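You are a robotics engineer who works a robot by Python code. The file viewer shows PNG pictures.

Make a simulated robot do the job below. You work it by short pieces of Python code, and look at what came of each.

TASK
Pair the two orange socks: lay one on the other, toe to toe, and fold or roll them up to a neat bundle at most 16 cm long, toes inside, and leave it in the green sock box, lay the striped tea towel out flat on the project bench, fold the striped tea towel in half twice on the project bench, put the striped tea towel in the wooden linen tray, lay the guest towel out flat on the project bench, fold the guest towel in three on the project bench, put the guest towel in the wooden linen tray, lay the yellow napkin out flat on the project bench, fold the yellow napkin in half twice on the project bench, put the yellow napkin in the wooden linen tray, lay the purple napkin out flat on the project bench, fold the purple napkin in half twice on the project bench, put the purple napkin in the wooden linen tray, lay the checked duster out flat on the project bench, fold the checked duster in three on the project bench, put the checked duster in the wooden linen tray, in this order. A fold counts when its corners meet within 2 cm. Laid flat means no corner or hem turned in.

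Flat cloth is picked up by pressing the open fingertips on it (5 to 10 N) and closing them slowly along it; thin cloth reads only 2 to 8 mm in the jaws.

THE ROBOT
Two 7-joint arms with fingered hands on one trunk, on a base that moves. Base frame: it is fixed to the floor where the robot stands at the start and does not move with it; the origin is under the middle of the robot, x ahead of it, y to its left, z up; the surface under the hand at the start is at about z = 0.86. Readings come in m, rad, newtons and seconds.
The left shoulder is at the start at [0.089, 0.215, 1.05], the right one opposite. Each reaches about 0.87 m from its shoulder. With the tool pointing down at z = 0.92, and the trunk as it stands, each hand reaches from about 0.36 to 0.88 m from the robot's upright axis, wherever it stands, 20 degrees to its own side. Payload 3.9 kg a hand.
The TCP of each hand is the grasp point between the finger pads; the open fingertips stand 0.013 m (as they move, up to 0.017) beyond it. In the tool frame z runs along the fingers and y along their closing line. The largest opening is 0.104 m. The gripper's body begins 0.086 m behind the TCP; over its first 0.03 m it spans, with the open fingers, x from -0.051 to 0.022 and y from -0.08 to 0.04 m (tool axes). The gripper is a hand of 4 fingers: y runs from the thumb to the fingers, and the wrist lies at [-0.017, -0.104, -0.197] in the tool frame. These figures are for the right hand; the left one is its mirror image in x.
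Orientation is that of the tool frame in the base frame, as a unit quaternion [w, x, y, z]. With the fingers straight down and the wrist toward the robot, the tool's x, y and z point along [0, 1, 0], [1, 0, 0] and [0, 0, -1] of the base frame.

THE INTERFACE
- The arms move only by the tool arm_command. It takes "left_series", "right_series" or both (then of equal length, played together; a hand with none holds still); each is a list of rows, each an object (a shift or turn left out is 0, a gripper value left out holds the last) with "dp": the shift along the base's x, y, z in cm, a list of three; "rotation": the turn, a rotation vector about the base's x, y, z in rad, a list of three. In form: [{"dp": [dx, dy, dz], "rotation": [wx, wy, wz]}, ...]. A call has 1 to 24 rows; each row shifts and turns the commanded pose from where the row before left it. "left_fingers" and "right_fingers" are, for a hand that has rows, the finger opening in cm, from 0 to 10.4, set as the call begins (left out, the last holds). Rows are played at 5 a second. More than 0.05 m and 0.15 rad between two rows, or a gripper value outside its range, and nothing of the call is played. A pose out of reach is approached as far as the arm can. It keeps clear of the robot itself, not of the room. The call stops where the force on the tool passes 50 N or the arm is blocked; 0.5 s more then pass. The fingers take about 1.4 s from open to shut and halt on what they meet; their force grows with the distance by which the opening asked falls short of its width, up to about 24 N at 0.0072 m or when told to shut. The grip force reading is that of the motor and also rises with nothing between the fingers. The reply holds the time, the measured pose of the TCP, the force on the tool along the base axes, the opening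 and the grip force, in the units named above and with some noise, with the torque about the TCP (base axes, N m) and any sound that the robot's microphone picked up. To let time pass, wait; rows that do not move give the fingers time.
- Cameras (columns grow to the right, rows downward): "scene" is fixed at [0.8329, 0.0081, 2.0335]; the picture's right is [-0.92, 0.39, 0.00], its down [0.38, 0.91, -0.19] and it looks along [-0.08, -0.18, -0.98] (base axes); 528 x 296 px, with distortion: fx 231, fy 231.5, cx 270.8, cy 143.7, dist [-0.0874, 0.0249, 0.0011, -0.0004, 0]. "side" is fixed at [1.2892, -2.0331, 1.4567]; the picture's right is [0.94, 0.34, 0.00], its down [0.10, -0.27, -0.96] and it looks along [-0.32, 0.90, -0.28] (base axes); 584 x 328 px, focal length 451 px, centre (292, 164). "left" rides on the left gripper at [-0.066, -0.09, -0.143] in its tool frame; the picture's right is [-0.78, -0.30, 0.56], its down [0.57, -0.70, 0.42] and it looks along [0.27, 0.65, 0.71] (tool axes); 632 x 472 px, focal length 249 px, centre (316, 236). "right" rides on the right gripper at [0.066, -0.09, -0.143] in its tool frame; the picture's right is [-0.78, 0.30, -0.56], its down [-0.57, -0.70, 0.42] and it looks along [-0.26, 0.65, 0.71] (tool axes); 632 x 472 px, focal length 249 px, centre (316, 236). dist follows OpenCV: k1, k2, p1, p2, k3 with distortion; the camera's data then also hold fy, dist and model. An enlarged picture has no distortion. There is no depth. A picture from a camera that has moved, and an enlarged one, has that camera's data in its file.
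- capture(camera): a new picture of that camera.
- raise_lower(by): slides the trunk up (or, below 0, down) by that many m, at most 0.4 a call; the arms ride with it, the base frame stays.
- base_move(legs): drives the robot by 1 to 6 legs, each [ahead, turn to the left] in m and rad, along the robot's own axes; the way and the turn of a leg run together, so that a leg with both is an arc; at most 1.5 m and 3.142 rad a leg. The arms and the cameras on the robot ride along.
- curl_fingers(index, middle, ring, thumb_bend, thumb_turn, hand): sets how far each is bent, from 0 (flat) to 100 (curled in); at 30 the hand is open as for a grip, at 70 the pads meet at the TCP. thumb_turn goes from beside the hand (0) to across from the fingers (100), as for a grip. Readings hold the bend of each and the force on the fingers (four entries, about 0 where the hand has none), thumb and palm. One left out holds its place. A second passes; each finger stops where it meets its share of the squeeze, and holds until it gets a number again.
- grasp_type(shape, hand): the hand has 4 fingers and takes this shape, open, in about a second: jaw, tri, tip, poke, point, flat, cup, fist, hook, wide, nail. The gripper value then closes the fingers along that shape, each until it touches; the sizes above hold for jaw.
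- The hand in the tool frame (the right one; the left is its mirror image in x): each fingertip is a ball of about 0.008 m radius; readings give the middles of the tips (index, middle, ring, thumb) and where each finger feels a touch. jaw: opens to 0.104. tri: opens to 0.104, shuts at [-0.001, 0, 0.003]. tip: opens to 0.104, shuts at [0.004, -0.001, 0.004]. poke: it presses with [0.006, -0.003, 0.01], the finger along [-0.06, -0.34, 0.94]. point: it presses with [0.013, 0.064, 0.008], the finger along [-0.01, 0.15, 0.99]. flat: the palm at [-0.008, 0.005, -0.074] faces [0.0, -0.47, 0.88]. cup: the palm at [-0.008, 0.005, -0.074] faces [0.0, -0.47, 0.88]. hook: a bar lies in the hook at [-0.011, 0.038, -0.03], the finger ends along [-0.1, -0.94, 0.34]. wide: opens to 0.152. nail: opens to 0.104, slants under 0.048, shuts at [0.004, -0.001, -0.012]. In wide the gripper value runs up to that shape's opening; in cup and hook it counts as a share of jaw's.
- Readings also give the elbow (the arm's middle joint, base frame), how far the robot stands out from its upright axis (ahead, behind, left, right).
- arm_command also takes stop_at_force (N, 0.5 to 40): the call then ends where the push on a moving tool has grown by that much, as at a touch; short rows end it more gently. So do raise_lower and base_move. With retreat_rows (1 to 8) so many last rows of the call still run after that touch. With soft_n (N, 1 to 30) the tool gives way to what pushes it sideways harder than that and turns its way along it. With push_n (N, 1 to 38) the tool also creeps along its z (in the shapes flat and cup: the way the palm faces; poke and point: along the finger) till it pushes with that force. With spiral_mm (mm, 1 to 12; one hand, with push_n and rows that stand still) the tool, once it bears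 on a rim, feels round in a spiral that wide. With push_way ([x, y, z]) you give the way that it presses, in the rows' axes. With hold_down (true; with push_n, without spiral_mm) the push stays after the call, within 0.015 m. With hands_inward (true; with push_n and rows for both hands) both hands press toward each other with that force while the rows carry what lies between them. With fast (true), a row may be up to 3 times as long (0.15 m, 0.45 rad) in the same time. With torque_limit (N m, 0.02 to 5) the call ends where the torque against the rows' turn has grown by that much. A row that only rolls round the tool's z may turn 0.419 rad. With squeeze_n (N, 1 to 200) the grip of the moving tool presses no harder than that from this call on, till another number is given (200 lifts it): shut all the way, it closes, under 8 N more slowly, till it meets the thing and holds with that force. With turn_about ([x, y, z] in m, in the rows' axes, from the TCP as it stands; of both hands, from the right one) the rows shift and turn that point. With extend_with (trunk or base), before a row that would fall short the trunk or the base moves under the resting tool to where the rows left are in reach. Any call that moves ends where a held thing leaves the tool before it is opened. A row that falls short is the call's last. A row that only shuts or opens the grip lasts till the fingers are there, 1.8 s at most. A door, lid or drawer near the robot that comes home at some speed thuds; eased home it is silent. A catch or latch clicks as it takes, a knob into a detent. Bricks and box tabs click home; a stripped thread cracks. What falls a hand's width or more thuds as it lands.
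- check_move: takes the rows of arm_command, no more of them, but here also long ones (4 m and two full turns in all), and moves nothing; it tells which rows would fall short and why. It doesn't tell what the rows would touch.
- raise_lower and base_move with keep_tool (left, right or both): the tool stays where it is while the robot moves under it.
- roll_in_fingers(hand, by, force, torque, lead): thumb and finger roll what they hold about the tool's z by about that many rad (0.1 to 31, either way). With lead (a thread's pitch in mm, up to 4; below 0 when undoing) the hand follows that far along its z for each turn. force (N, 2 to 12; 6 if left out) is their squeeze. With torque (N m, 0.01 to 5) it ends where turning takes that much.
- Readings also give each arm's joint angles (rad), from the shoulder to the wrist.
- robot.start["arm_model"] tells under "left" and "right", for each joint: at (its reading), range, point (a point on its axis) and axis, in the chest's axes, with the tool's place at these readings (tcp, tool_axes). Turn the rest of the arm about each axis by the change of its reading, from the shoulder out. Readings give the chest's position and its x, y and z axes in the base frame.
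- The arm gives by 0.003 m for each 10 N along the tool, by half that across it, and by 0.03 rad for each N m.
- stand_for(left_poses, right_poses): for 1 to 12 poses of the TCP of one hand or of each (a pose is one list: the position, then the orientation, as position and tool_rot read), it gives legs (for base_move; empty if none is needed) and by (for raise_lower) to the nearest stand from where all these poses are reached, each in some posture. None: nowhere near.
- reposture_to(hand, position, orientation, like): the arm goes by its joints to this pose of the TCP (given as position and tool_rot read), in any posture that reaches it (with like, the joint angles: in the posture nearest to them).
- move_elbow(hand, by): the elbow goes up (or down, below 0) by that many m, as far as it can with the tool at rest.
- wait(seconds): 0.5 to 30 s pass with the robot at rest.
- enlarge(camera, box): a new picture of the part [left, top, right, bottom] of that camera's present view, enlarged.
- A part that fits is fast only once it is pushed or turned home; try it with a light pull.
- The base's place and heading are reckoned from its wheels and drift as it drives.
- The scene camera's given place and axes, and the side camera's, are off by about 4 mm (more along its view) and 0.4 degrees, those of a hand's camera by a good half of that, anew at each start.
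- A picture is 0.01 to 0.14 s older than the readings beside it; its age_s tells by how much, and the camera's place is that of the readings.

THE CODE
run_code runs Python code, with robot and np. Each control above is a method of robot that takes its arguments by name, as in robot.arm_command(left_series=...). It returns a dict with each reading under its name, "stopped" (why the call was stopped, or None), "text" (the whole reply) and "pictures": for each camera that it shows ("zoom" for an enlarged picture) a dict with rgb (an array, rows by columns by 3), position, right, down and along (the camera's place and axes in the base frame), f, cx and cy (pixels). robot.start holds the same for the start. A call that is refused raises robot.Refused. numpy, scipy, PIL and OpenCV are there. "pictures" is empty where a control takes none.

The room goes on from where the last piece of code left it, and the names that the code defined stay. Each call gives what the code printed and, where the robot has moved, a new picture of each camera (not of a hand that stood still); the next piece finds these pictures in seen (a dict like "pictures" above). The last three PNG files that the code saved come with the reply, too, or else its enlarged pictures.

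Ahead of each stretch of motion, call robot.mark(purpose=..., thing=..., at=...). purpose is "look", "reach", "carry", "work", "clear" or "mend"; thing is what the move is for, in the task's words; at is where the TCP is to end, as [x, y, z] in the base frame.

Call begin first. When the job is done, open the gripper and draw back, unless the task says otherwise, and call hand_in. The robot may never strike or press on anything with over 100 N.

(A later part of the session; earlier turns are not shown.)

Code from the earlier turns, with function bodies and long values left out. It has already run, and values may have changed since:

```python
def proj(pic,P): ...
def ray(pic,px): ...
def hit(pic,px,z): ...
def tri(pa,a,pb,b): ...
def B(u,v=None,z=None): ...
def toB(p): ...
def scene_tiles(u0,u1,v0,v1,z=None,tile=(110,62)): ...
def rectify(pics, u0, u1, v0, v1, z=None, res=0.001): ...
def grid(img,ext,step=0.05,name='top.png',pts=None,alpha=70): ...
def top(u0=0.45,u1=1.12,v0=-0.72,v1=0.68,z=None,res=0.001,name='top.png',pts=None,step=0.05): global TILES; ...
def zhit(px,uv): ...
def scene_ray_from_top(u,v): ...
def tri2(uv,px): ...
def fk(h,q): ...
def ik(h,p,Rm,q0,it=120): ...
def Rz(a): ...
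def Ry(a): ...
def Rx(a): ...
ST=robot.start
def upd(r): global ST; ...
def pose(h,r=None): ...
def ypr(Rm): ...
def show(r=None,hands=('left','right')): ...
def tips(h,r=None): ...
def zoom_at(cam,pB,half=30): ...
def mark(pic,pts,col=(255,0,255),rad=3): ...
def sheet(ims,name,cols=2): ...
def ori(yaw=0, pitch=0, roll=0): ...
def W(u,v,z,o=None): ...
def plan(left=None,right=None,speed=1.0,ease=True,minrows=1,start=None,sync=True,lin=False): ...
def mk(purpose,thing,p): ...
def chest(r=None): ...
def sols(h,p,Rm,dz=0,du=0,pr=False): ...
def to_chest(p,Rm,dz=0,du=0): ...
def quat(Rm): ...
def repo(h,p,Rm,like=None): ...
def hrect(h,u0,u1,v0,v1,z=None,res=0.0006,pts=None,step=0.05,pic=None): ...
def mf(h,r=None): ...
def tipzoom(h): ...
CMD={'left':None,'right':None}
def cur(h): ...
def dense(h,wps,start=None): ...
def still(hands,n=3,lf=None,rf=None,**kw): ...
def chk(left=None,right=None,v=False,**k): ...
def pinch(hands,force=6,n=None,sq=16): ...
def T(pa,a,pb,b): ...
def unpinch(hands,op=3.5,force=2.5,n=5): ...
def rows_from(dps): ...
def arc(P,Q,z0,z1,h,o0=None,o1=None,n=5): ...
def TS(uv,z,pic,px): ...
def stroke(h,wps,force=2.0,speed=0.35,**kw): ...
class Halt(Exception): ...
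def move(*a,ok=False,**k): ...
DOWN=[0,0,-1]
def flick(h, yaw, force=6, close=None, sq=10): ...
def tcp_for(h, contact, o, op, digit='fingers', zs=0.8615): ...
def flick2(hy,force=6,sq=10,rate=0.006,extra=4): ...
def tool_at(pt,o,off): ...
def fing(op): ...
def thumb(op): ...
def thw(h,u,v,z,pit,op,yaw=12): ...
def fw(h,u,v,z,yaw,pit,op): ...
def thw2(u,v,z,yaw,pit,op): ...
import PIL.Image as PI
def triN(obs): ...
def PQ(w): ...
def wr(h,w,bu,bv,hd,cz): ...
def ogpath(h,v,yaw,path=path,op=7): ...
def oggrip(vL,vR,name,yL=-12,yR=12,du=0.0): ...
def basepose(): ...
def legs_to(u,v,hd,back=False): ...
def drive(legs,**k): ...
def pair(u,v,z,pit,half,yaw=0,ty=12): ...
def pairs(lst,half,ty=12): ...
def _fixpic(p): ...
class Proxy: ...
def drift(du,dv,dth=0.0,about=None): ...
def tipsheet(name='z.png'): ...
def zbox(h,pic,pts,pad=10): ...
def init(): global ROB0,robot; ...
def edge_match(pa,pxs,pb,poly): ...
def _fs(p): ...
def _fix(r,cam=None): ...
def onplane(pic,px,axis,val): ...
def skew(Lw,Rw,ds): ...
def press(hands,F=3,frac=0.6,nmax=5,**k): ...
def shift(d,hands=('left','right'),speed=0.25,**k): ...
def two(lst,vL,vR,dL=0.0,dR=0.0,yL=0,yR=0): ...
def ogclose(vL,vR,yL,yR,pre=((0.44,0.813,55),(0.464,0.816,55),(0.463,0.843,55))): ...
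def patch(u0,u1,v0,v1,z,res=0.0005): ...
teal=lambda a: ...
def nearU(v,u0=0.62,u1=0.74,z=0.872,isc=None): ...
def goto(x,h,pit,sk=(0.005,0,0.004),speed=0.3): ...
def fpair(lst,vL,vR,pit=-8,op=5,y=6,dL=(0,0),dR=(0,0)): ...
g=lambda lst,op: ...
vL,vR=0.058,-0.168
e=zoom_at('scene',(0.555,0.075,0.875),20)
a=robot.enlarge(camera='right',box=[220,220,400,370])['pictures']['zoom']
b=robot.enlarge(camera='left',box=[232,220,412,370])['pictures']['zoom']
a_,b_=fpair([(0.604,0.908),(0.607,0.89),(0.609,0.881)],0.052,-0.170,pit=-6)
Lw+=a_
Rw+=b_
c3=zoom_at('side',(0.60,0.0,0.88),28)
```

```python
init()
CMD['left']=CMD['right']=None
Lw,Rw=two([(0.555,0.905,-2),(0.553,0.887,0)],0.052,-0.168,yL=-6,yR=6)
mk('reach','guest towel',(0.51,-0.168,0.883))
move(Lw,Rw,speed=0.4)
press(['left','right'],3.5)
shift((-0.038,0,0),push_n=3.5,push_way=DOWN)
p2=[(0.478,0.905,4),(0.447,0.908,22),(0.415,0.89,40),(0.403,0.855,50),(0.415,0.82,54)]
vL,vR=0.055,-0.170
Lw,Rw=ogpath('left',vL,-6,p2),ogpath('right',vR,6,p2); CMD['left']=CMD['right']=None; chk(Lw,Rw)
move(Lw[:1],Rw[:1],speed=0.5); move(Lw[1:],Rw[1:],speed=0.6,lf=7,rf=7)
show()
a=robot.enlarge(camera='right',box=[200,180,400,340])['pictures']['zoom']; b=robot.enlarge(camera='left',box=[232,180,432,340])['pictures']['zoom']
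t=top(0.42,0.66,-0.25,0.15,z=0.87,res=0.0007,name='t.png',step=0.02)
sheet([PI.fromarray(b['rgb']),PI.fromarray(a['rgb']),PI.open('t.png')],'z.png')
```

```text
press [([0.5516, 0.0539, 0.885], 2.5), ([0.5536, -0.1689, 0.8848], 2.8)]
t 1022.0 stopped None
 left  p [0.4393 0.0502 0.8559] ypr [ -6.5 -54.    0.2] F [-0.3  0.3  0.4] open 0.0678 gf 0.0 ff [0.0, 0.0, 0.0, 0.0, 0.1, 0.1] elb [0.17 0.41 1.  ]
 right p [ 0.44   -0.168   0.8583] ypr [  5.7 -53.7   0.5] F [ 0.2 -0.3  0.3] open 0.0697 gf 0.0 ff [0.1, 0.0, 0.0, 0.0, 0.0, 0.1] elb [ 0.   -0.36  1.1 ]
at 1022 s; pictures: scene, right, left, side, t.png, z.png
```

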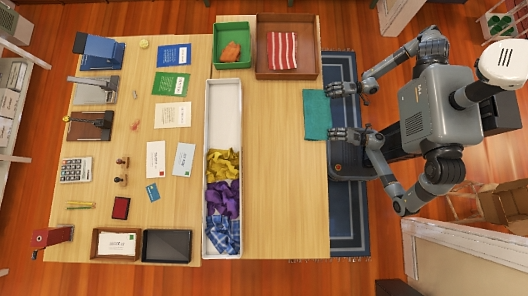

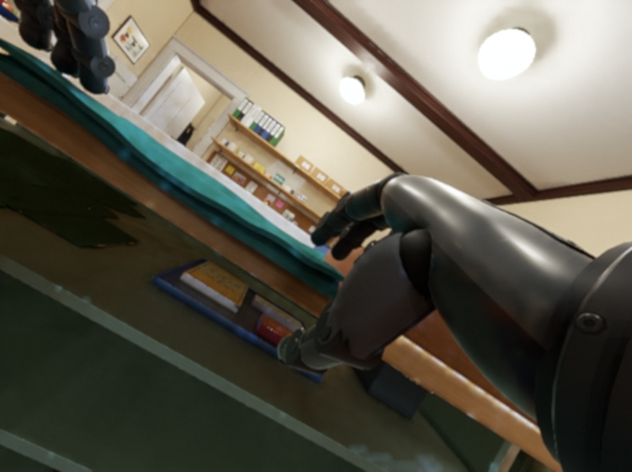

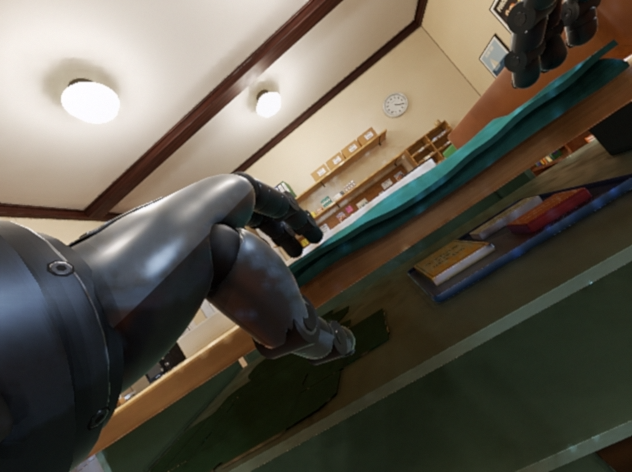

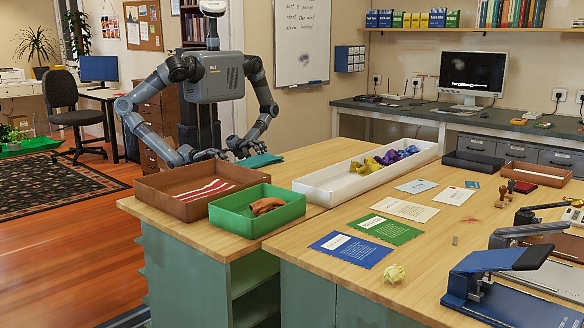

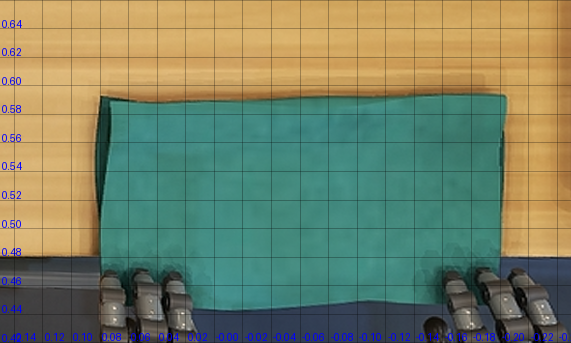

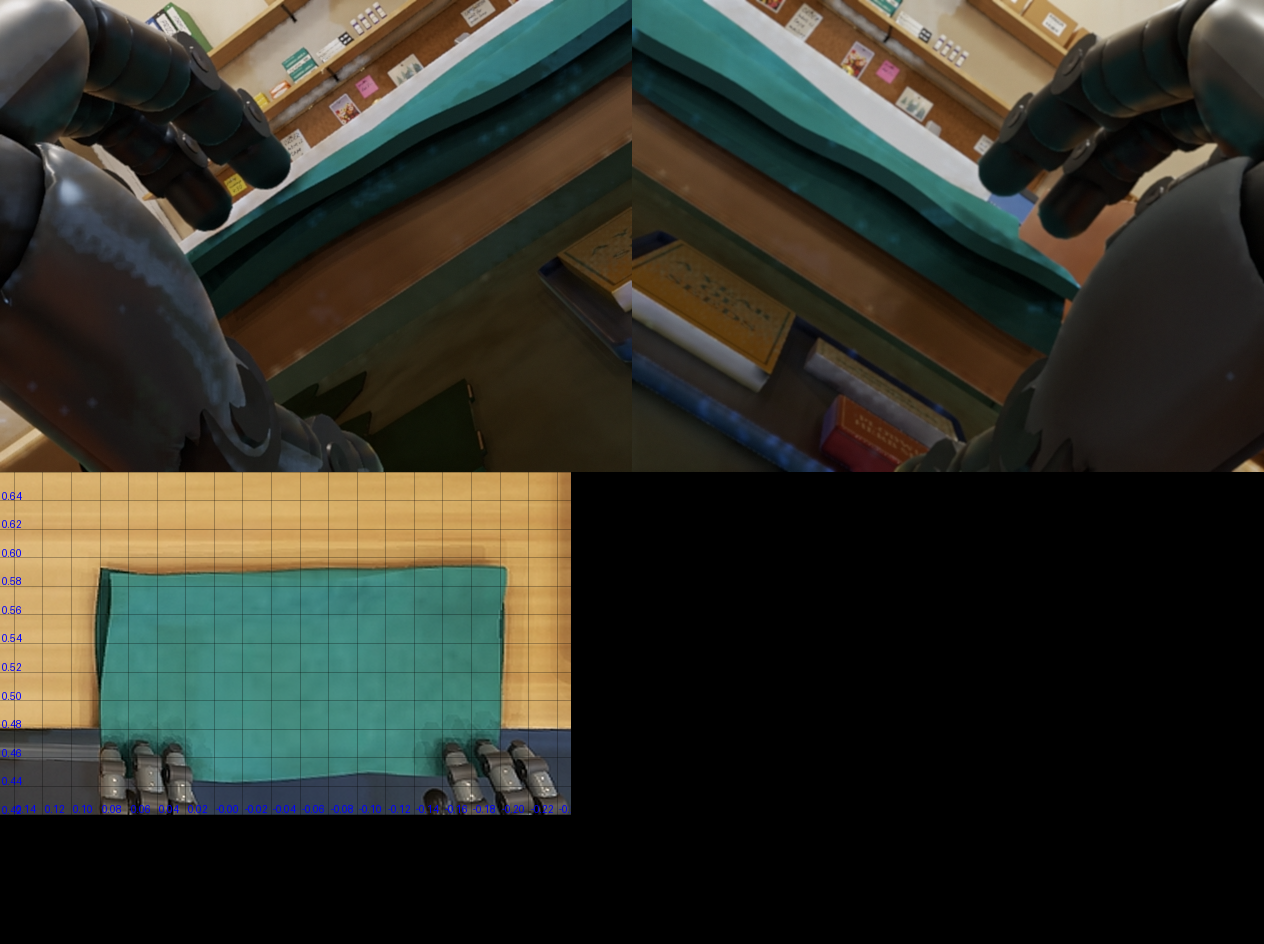

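```python
init()
vL,vR=0.046,-0.164
ogclose(vL,vR,-6,6,pre=((0.44,0.817,55),(0.463,0.822,55),(0.463,0.845,55)))
show()
still(['left','right'],1,lf=0,rf=0,squeeze_n=18)
pe=[(0.49,0.925,48),(0.535,0.975,34),(0.585,1.03,22),(0.60,1.10,15)]
Lw,Rw=two(pe,vL+0.001,vR-0.001,yL=-6,yR=6); CMD['left']=CMD['right']=None; chk(Lw,Rw)
mk('carry','guest towel',(0.60,vR,1.10))
move(Lw,Rw,speed=0.45)
show()
zs=zoom_at('side',(0.60,-0.06,1.04),40)
sheet([PI.fromarray(zs['rgb'])],'z.png')
```

```text
t 1026.5 stopped None
 left  p [0.472  0.0459 0.8854] ypr [ -5.7 -55.1  -0.2] F [-0.   0.3  0.6] open 0.0001 gf 3.2 ff [0.1, 0.1, 0.1, 0.1, 0.0, 0.0] elb [0.19 0.41 1.  ]
 right p [ 0.4724 -0.1626  0.885 ] ypr [  5.9 -55.2   0. ] F [1.  1.1 0.5] open 0.0 gf 16.3 ff [0.0, 0.0, 0.0, 0.0, 0.1, 0.1] elb [ 0.02 -0.36  1.09]
OFF left [-0.0016  0.      0.0058] loaded
OFF right [-0.0017 -0.0007  0.0061] loaded
t 1030.8 stopped None
 left  p [0.5984 0.047  1.1058] ypr [ -6.6 -15.    0.1] F [ 0.3 -3.  -0.7] open 0.0001 gf 17.9 ff [0.0, 0.0, 0.1, 0.0, 0.0, 0.0] elb [0.33 0.3  1.02]
 right p [ 0.5983 -0.1657  1.1061] ypr [  5.8 -14.9   0.1] F [-0.2  3.5 -0.7] open 0.0 gf 17.8 ff [0.1, 0.0, 0.1, 0.1, 0.0, 0.1] elb [ 0.24 -0.23  0.99]
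at 1031 s; pictures: scene, right, left, side, z.png
```

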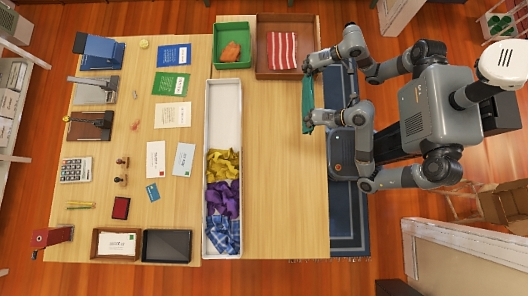

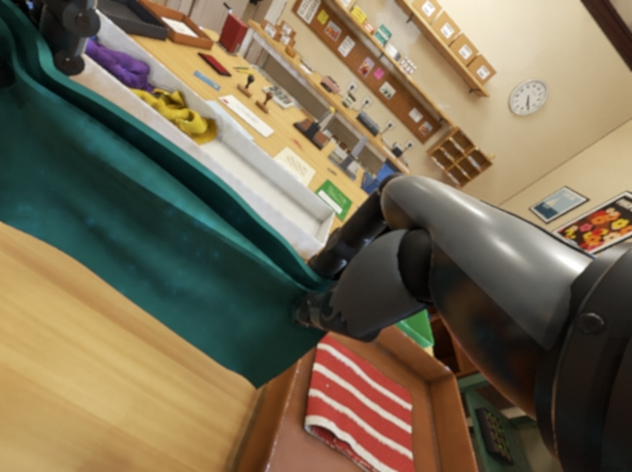

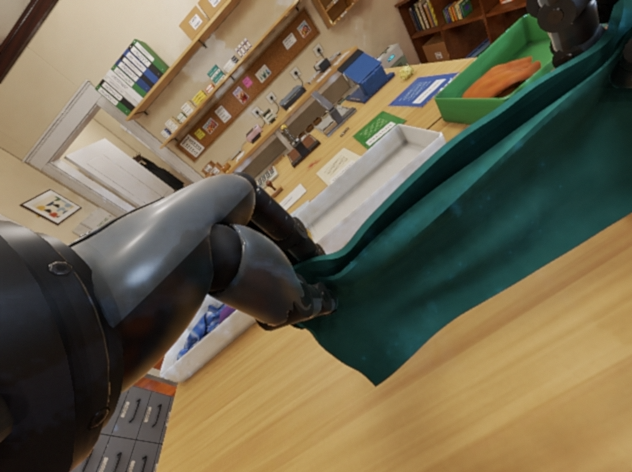

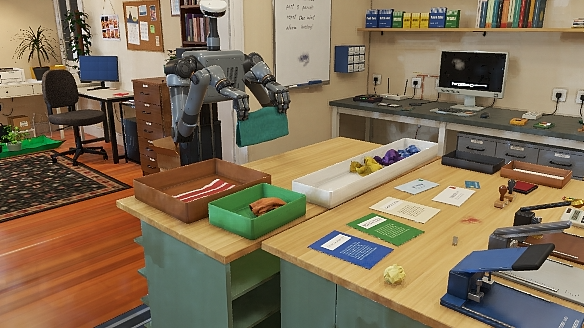

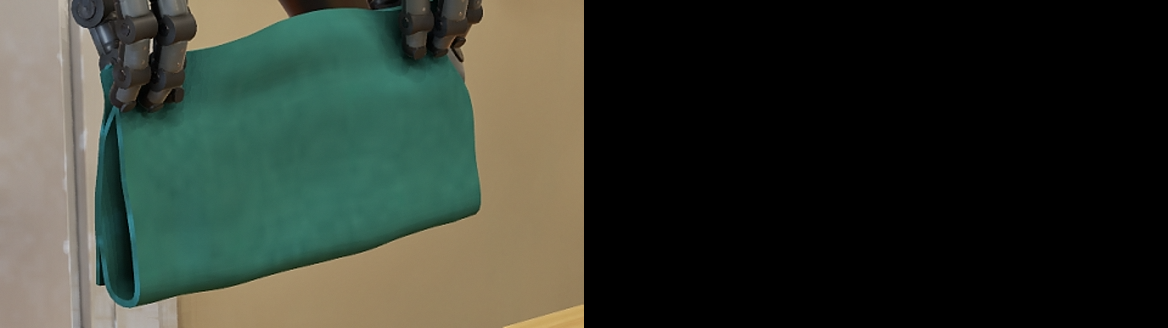

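```python
init()
Lw,Rw=pairs([(0.61,-0.059,1.10,18)],0.104,ty=6); CMD['left']=CMD['right']=None; move(Lw,Rw,speed=0.4)
lg=legs_to(0.155,-0.14,-25); print(lg)
mk('carry','guest towel',(0.66,-0.545,0.905))
drive(lg); show()
a=hrect('right',0.45,0.92,-0.70,-0.2,z=0.942,res=0.0009,step=0.05); b=hrect('left',0.45,0.92,-0.70,-0.2,z=0.942,res=0.0009,step=0.05)
sheet([b,a],'z.png'); tipsheet('y.png')
```

```text
OFF left [ 0.0008  0.0006 -0.0054] 
OFF right [ 0.0011  0.0001 -0.0057] 
[[0.0, -1.248674960883917], [0.2043933449707414, 0.0], [0.0, 0.8502802430566246]]
base [  0.155  -0.136 -25.321] None
t 1040.2 stopped None
 left  p [ 0.6234 -0.3529  1.0946] ypr [-29.  -18.1  -0.1] F [-0.3 -1.5 -0.8] open 0.0001 gf 18.3 ff [0.0, 0.1, 0.0, 0.0, 0.1, 0.1] elb [0.46 0.   1.02]
 right p [ 0.5402 -0.5428  1.0936] ypr [-17.  -18.1  -0.1] F [ 0.6  1.5 -0.3] open 0.0 gf 17.6 ff [0.0, 0.0, 0.0, 0.0, 0.1, 0.0] elb [ 0.16 -0.44  0.99]
at 1041 s; pictures: scene, right, left, side, z.png, y.png
```

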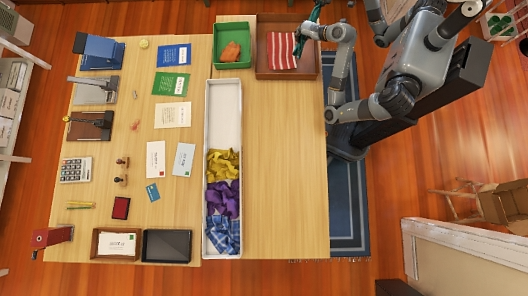

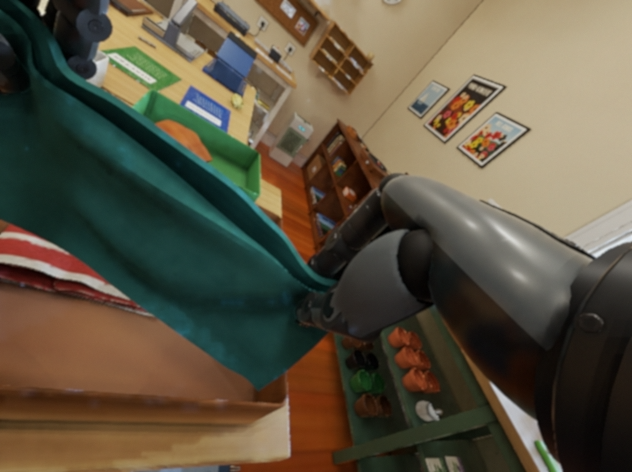

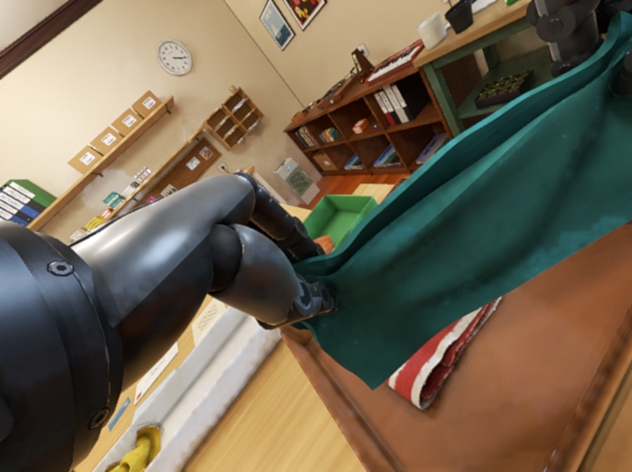

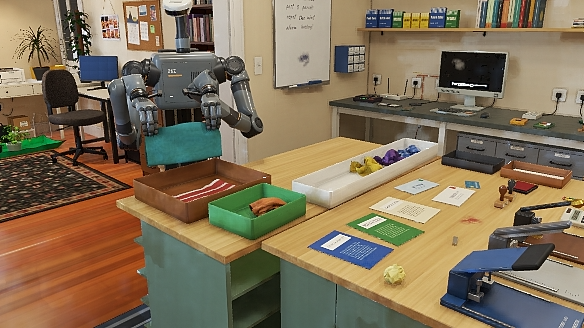

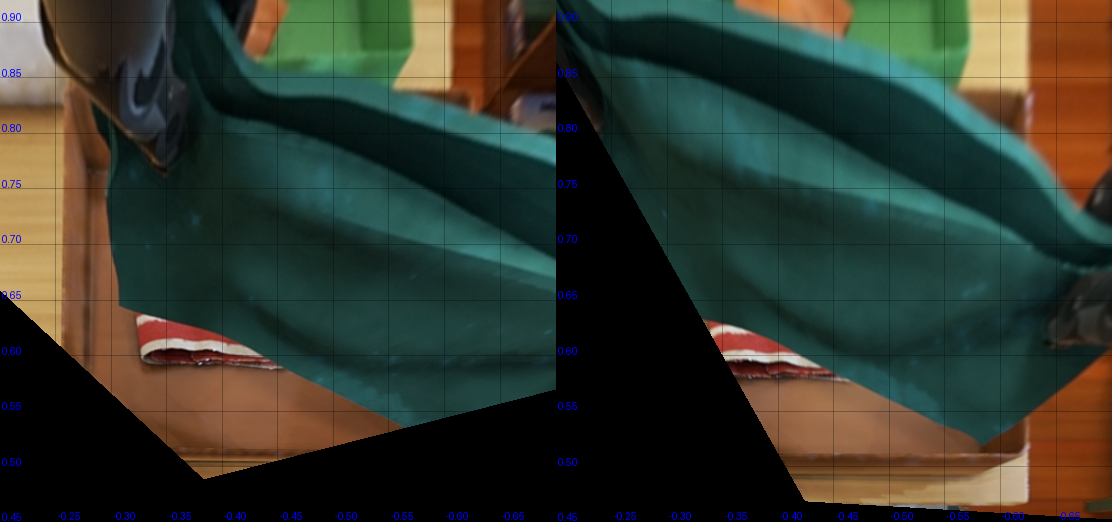

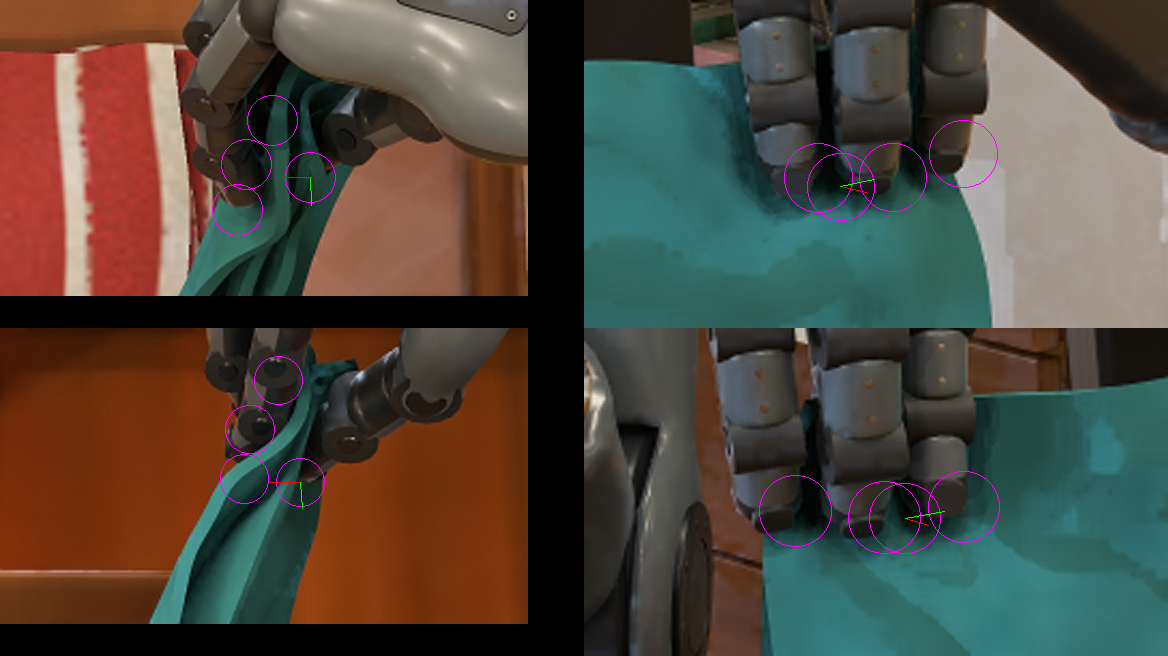

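```python
init()
Vt=-0.436
go=[(0.68,-0.44,1.085,18,-12),(0.785,Vt,1.03,22,0)]
lay=[(0.787,Vt,0.998,24),(0.77,Vt,0.977,25),(0.733,Vt,0.947,25),(0.693,Vt,0.922,25),(0.658,Vt,0.909,25)]
Lw,Rw=pairs(go+lay,0.104,ty=4); chk(Lw,Rw)
move(Lw[:2],Rw[:2],speed=0.5,hold=1); move(Lw[2:],Rw[2:],speed=0.3)
show()
t=top(0.58,0.86,-0.62,-0.26,z=0.885,res=0.0006,name='t.png',step=0.02); e=zoom_at('scene',(0.73,-0.31,0.885),20); c3=zoom_at('side',(0.74,-0.42,0.89),35)
sheet([PI.open('t.png'),PI.fromarray(e['rgb']),PI.fromarray(c3['rgb'])],'z.png')
```

```text
OFF left [-0.0006 -0.0003  0.0053] 
OFF right [-0.0003  0.0019  0.006 ] 
t 1047.4 stopped None
 left  p [ 0.6585 -0.3309  0.909 ] ypr [ -4.  -25.2  -0.1] F [ 0.2 -3.3  0.2] open 0.0001 gf 18.0 ff [0.0, 0.1, 0.1, 0.1, 0.0, 0.0] elb [0.41 0.03 0.99]
 right p [ 0.6584 -0.5406  0.9082] ypr [  4.5 -25.1   0.1] F [ 1.   2.8 -0.8] open 0.0 gf 18.5 ff [0.0, 0.1, 0.1, 0.0, 0.0, 0.1] elb [ 0.16 -0.47  0.99]
at 1047 s; pictures: scene, right, left, side, t.png, z.png
```

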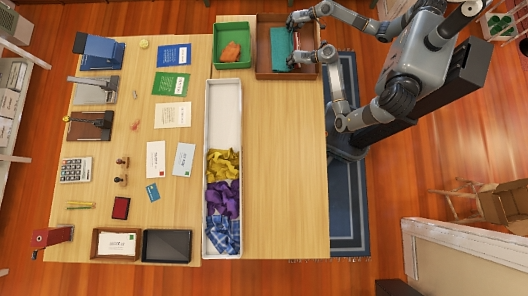

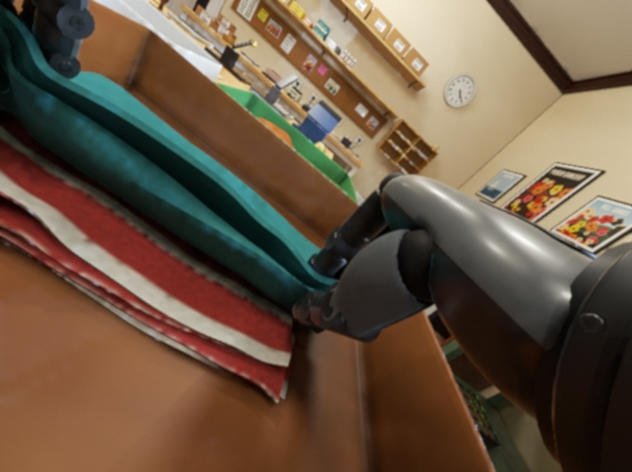

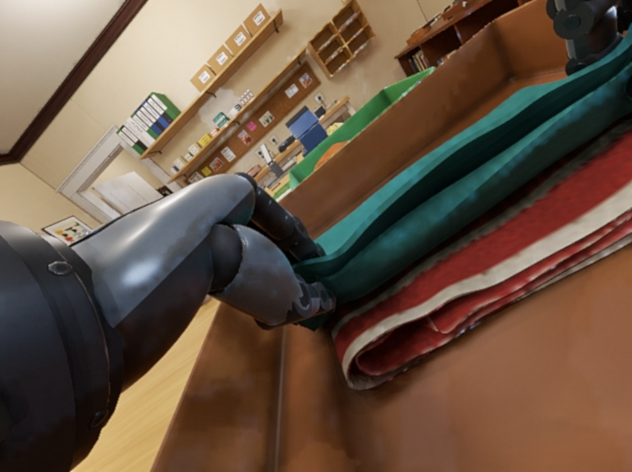

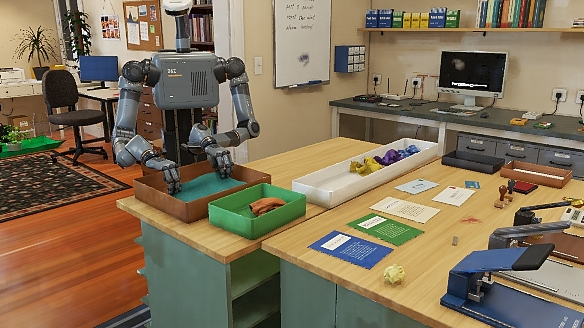

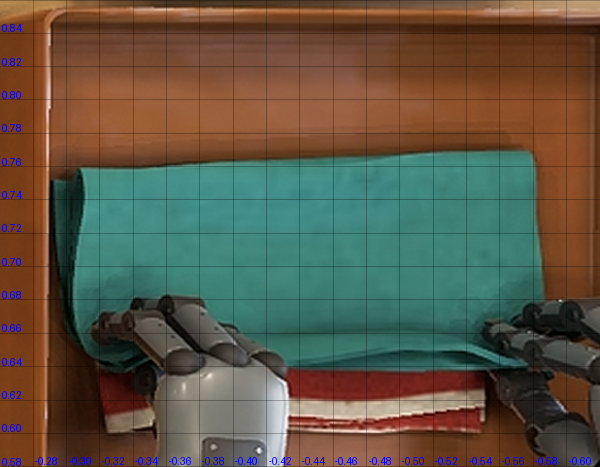

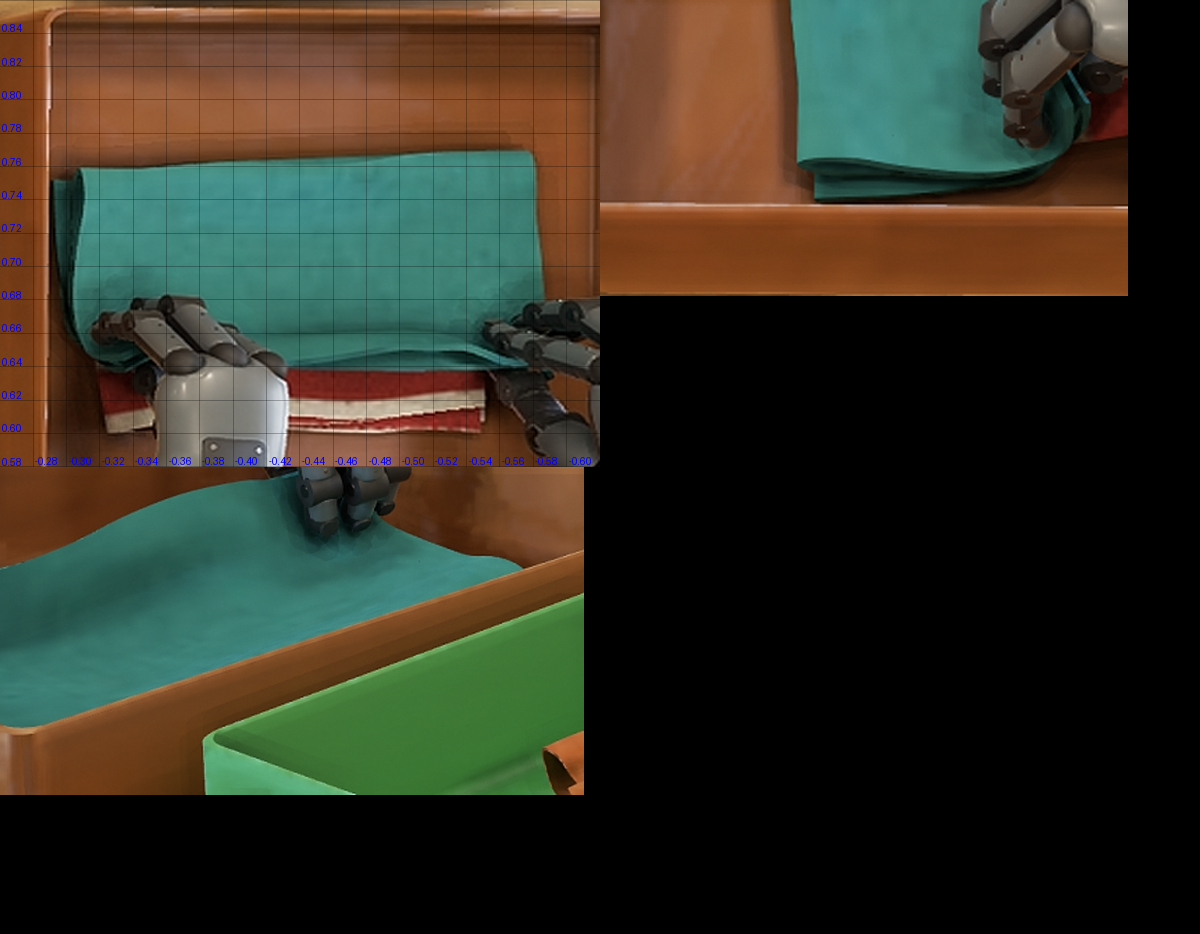

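```python
init()
CMD['left']=CMD['right']=None
Lw,Rw=pairs([(0.672,Vt,0.935,34),(0.695,Vt,0.962,44)],0.1035,ty=4); chk(Lw,Rw); move(Lw,Rw,speed=0.3)
Lw,Rw=pairs([(0.662,Vt,0.958,44)],0.1035,ty=4); Lw,Rw=skew(Lw,Rw,[(0.004,0,0)]); move(Lw,Rw,speed=0.2)
show()
t=top(0.56,0.82,-0.62,-0.26,z=0.885,res=0.0006,name='t.png',step=0.02); e=zoom_at('scene',(0.72,-0.31,0.885),20)
sheet([PI.open('t.png'),PI.fromarray(e['rgb'])],'z.png')
```

```text
t 1051.2 stopped None
 left  p [ 0.6649 -0.3344  0.9602] ypr [ -4.  -44.2   0.1] F [-1.1 -0.8  0.3] open 0.0001 gf 17.9 ff [0.0, 0.1, 0.1, 0.0, 0.0, 0.0] elb [0.43 0.04 1.  ]
 right p [ 0.6564 -0.5395  0.9576] ypr [  3.8 -43.9  -0.1] F [ 1.1  0.7 -0.4] open 0.0 gf 18.3 ff [0.0, 0.0, 0.0, 0.1, 0.0, 0.0] elb [ 0.13 -0.45  0.99]
at 1052 s; pictures: scene, right, left, side, t.png, z.png
```

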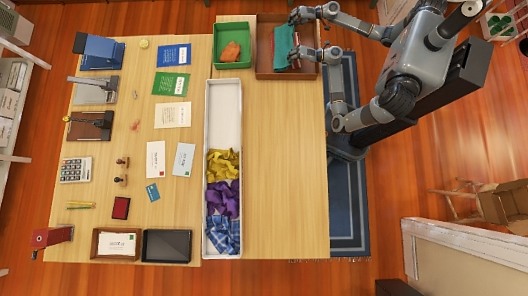

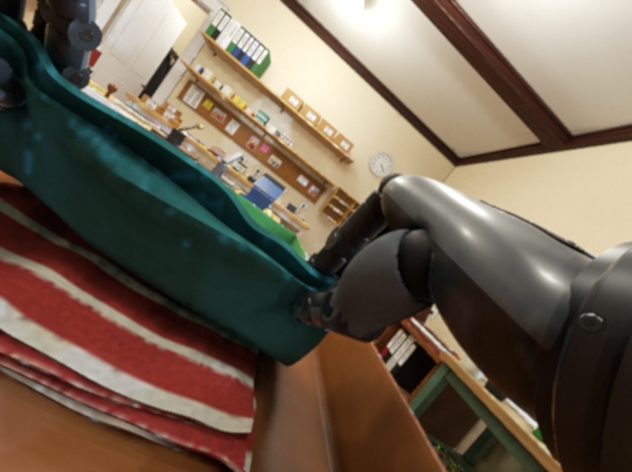

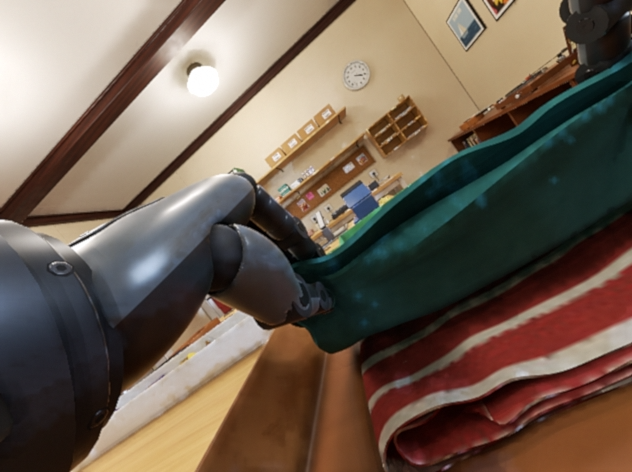

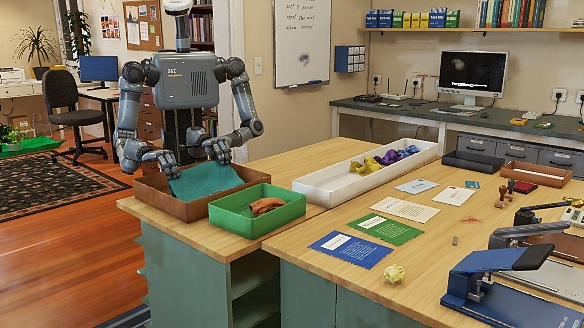

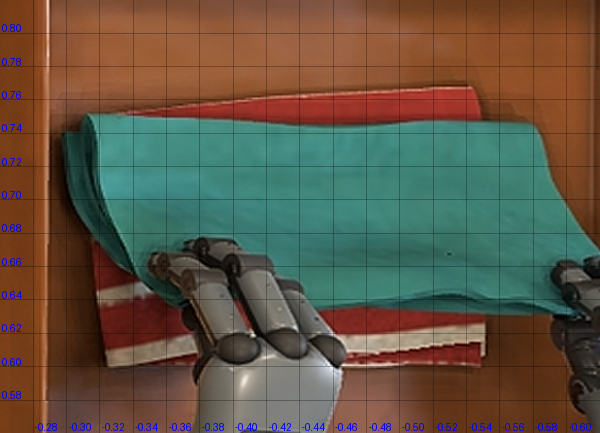

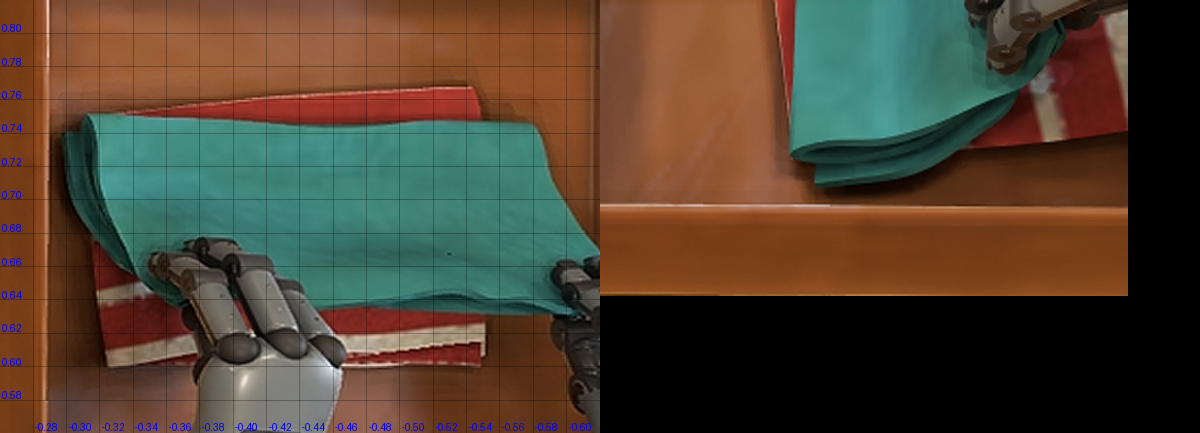

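```python
init()
Lw,Rw=pairs([(0.65,Vt,0.935,36),(0.641,Vt,0.915,28),(0.64,Vt,0.906,26)],0.1035,ty=4); Lw,Rw=skew(Lw,Rw,[(0.003,0,0.001)]*3); chk(Lw,Rw); move(Lw,Rw,speed=0.25)
show()
mk('clear','guest towel',(0.59,Vt-0.1,1.02))
Lw,Rw=pairs([(0.638,Vt,0.907,25)],0.1035,ty=4); move(Lw,Rw,lf=2.8,rf=2.8,minrows=3)
Lw,Rw=pairs([(0.615,Vt,0.908,22),(0.595,Vt,0.922,15),(0.595,Vt,0.97,8),(0.60,Vt,1.03,3)],0.1035,ty=4); chk(Lw,Rw); move(Lw,Rw,speed=0.4)
show()
t=top(0.56,0.82,-0.62,-0.26,z=0.885,res=0.0006,name='t.png',step=0.02); e=zoom_at('scene',(0.68,-0.31,0.885),20)
a=hrect('right',0.56,0.82,-0.62,-0.26,z=0.885,res=0.0006,step=0.02); b=hrect('left',0.56,0.82,-0.62,-0.26,z=0.885,res=0.0006,step=0.02)
sheet([PI.open('t.png'),PI.fromarray(e['rgb']),b,a],'z.png')
```

```text
t 1058.1 stopped None
 left  p [ 0.6438 -0.3307  0.9061] ypr [ -3.8 -26.2  -0.2] F [-0.4 -1.8 -0.2] open 0.0001 gf 18.1 ff [0.0, 0.0, 0.0, 0.0, 0.0, 0.0] elb [0.4  0.03 0.99]
 right p [ 0.6363 -0.5407  0.906 ] ypr [  3.7 -26.3   0. ] F [0.4 2.9 0.1] open 0.0 gf 17.9 ff [0.1, 0.0, 0.0, 0.1, 0.0, 0.0] elb [ 0.13 -0.48  1.  ]
t 1061.8 stopped None
 left  p [ 0.5978 -0.3328  1.0299] ypr [-4.  -3.   0.2] F [-0.6  0.2  0.2] open 0.0269 gf 0.0 ff [0.0, 0.1, 0.0, 0.1, 0.0, 0.1] elb [ 0.42 -0.05  1.  ]
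 right p [ 0.6012 -0.539   1.0308] ypr [ 3.8 -3.  -0.3] F [ 0.5 -0.3  1.3] open 0.0285 gf 0.0 ff [0.1, 0.0, 0.0, 0.0, 0.1, 0.0] elb [ 0.19 -0.55  1.04]
at 1062 s; pictures: scene, right, left, side, t.png, z.png
```

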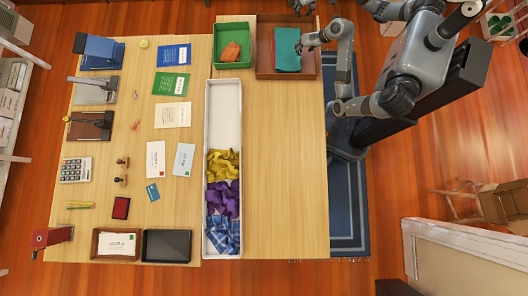

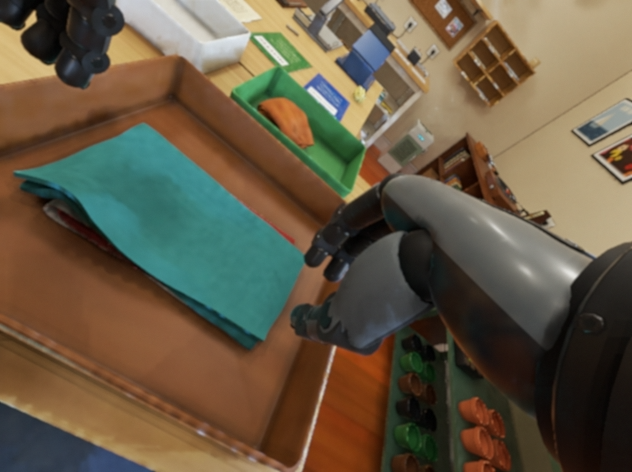

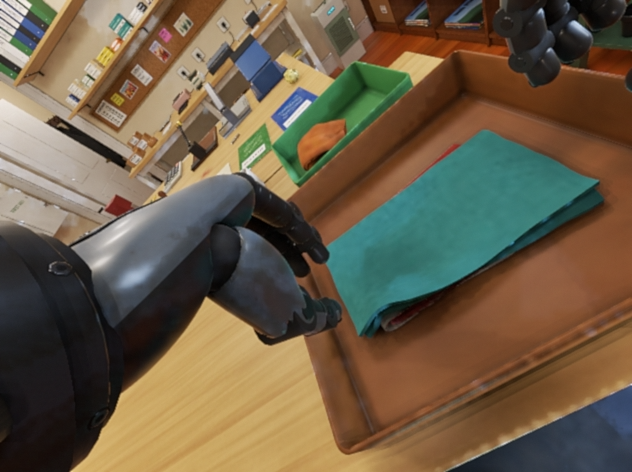

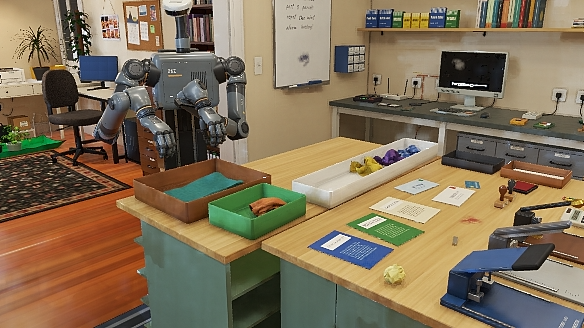

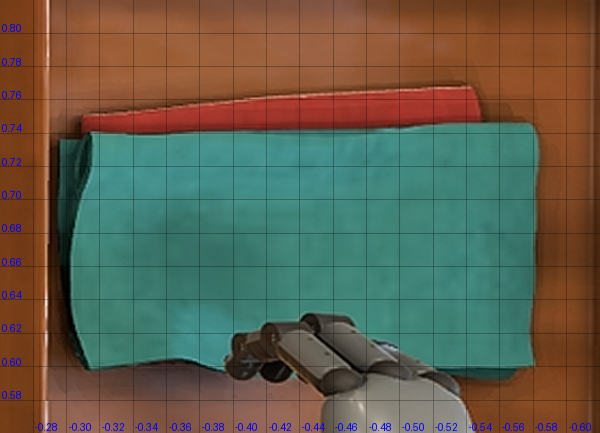

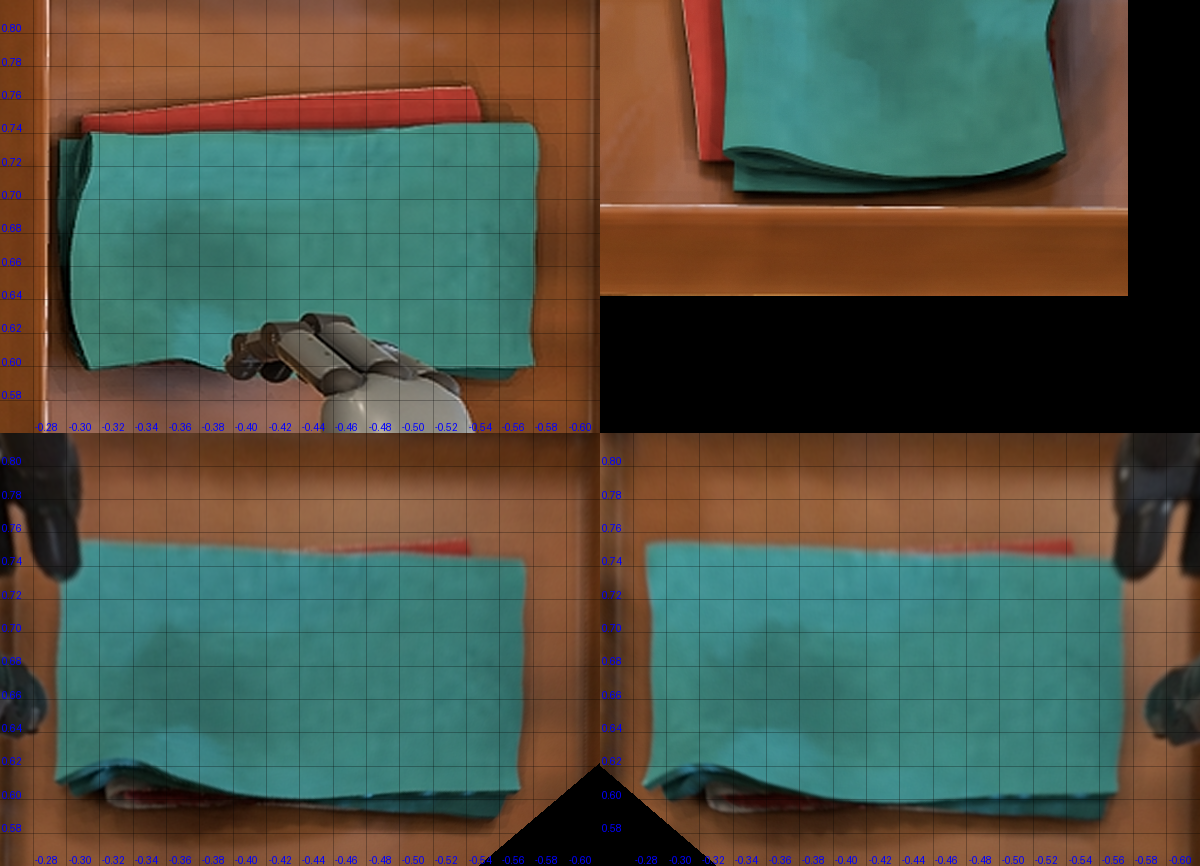

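```python
init()
a=top(0.88,1.12,0.06,0.40,z=0.90,res=0.00035,name='t.png',step=0.02)
zs=zoom_at('side',(1.0,0.21,0.90),24)
PI.fromarray(zs['rgb']).resize((1168,656),PI.BICUBIC).save('s.png')
```

```text
at 1062 s; pictures: t.png, s.png
```

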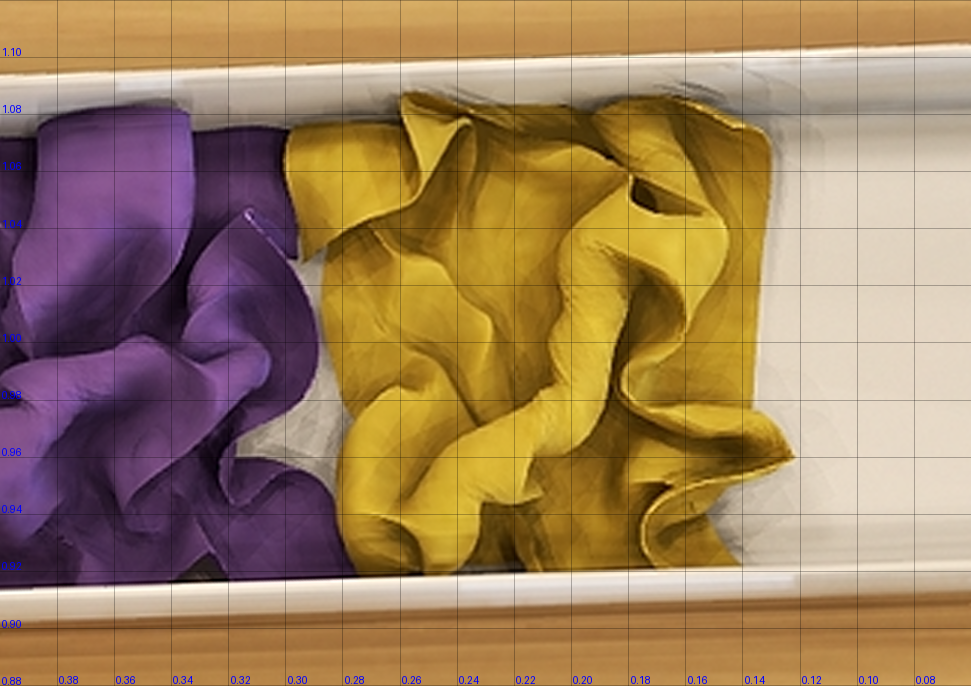

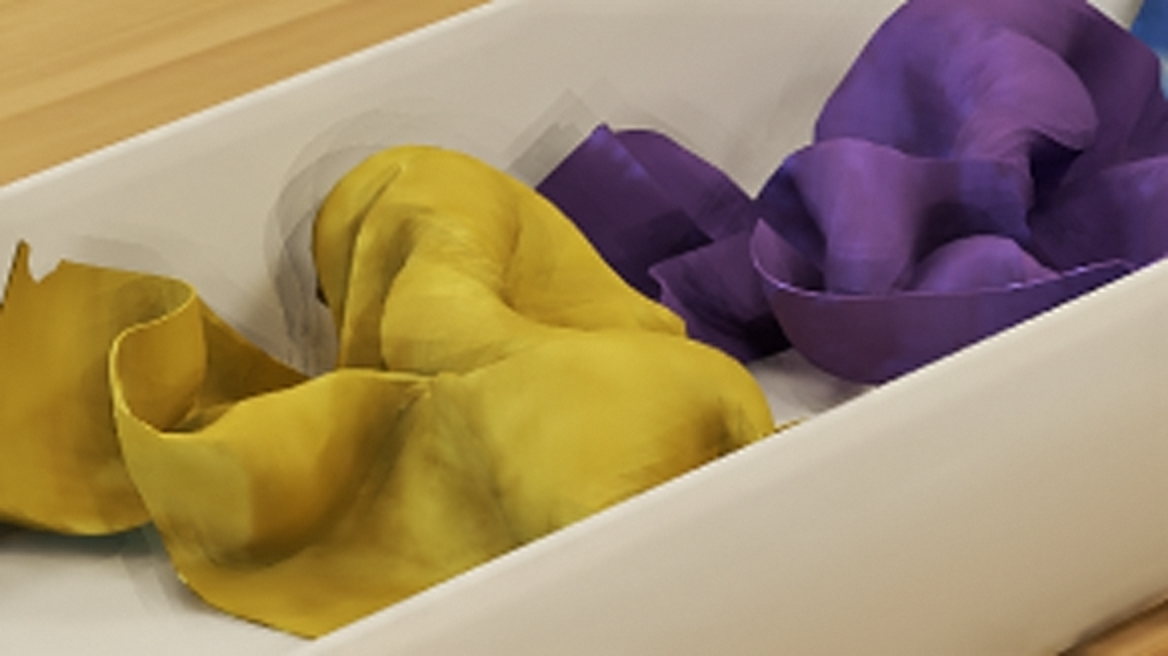

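```python
init()
lg=legs_to(0.178,0.14,0,back=True); print(lg)
mk('reach','yellow napkin',(0.92,0.33,1.03))
drive(lg); show()
Lw=[W(0.92,0.335,1.03,ori(-12,18))]; Rw=[W(0.92,0.07,1.03,ori(12,18))]
chk(Lw,Rw)
move(Lw,Rw,speed=0.8,lf=3.4,rf=3.6)
r=robot.raise_lower(by=-0.14,keep_tool='both'); upd(r); CMD['left']=CMD['right']=None
show(); print(ST['chest position'])
tipsheet('y.png')
pl=robot.capture(camera='left')['pictures']['left']; pr=robot.capture(camera='right')['pictures']['right']
pts=[(u,v,0.9) for u in (0.95,1.09) for v in (0.12,0.31)]
zl=zbox('left',pl,pts); zr=zbox('right',pr,pts)
sheet([PI.fromarray(zl['rgb']),PI.fromarray(zr['rgb'])],'z.png')
```

```text
[[0.0, -1.2113636221064243], [-0.27714953218079674, 0.0], [0.0, 1.6553012172777144]]
base [ 0.179  0.135 -0.512] None
t 1071.0 stopped None
 left  p [0.6651 0.1456 1.0298] ypr [21.  -2.7  0.4] F [ 0.6 -0.5  0.1] open 0.0269 gf 0.1 ff [0.0, 0.0, 0.0, 0.0, 0.0, 0.0] elb [0.38 0.33 1.  ]
 right p [ 0.7526 -0.0421  1.0296] ypr [28.8 -2.8 -0.1] F [ 0.3 -0.3 -0.5] open 0.0285 gf 0.1 ff [0.0, 0.0, 0.1, 0.0, 0.0, 0.1] elb [ 0.39 -0.22  1.05]
9 rows: right hand would fall short: row 7, 8 (row 7: joint 5, 7 at its end (1 is at the shoulder); short by 0.009 m and 0.035 rad; another posture of the arm reaches the last pose; with extend_with the robot looks for a place from which the rows are in reach)
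OFF left [-0.0386 -0.0299  0.0045] 
OFF right [-0.0335 -0.0243  0.0066] 
t 1075.2 stopped None
 left  p [0.8811 0.3048 1.0354] ypr [ -7.  -16.   -0.9] F [-0.1 -0.  -0.1] open 0.033 gf 0.1 ff [0.0, 0.1, 0.0, 0.0, 0.1, 0.1] elb [0.46 0.46 1.01]
 right p [0.8879 0.046  1.037 ] ypr [ 16.7 -15.3  -0.2] F [-0.6 -0.6 -0.7] open 0.0346 gf 0.1 ff [0.1, 0.1, 0.0, 0.0, 0.0, 0.0] elb [ 0.47 -0.11  1.  ]
[0.21722429389671544, 0.05354424422014544, 1.2004]
at 1075 s; pictures: scene, right, left, side, y.png, z.png
```

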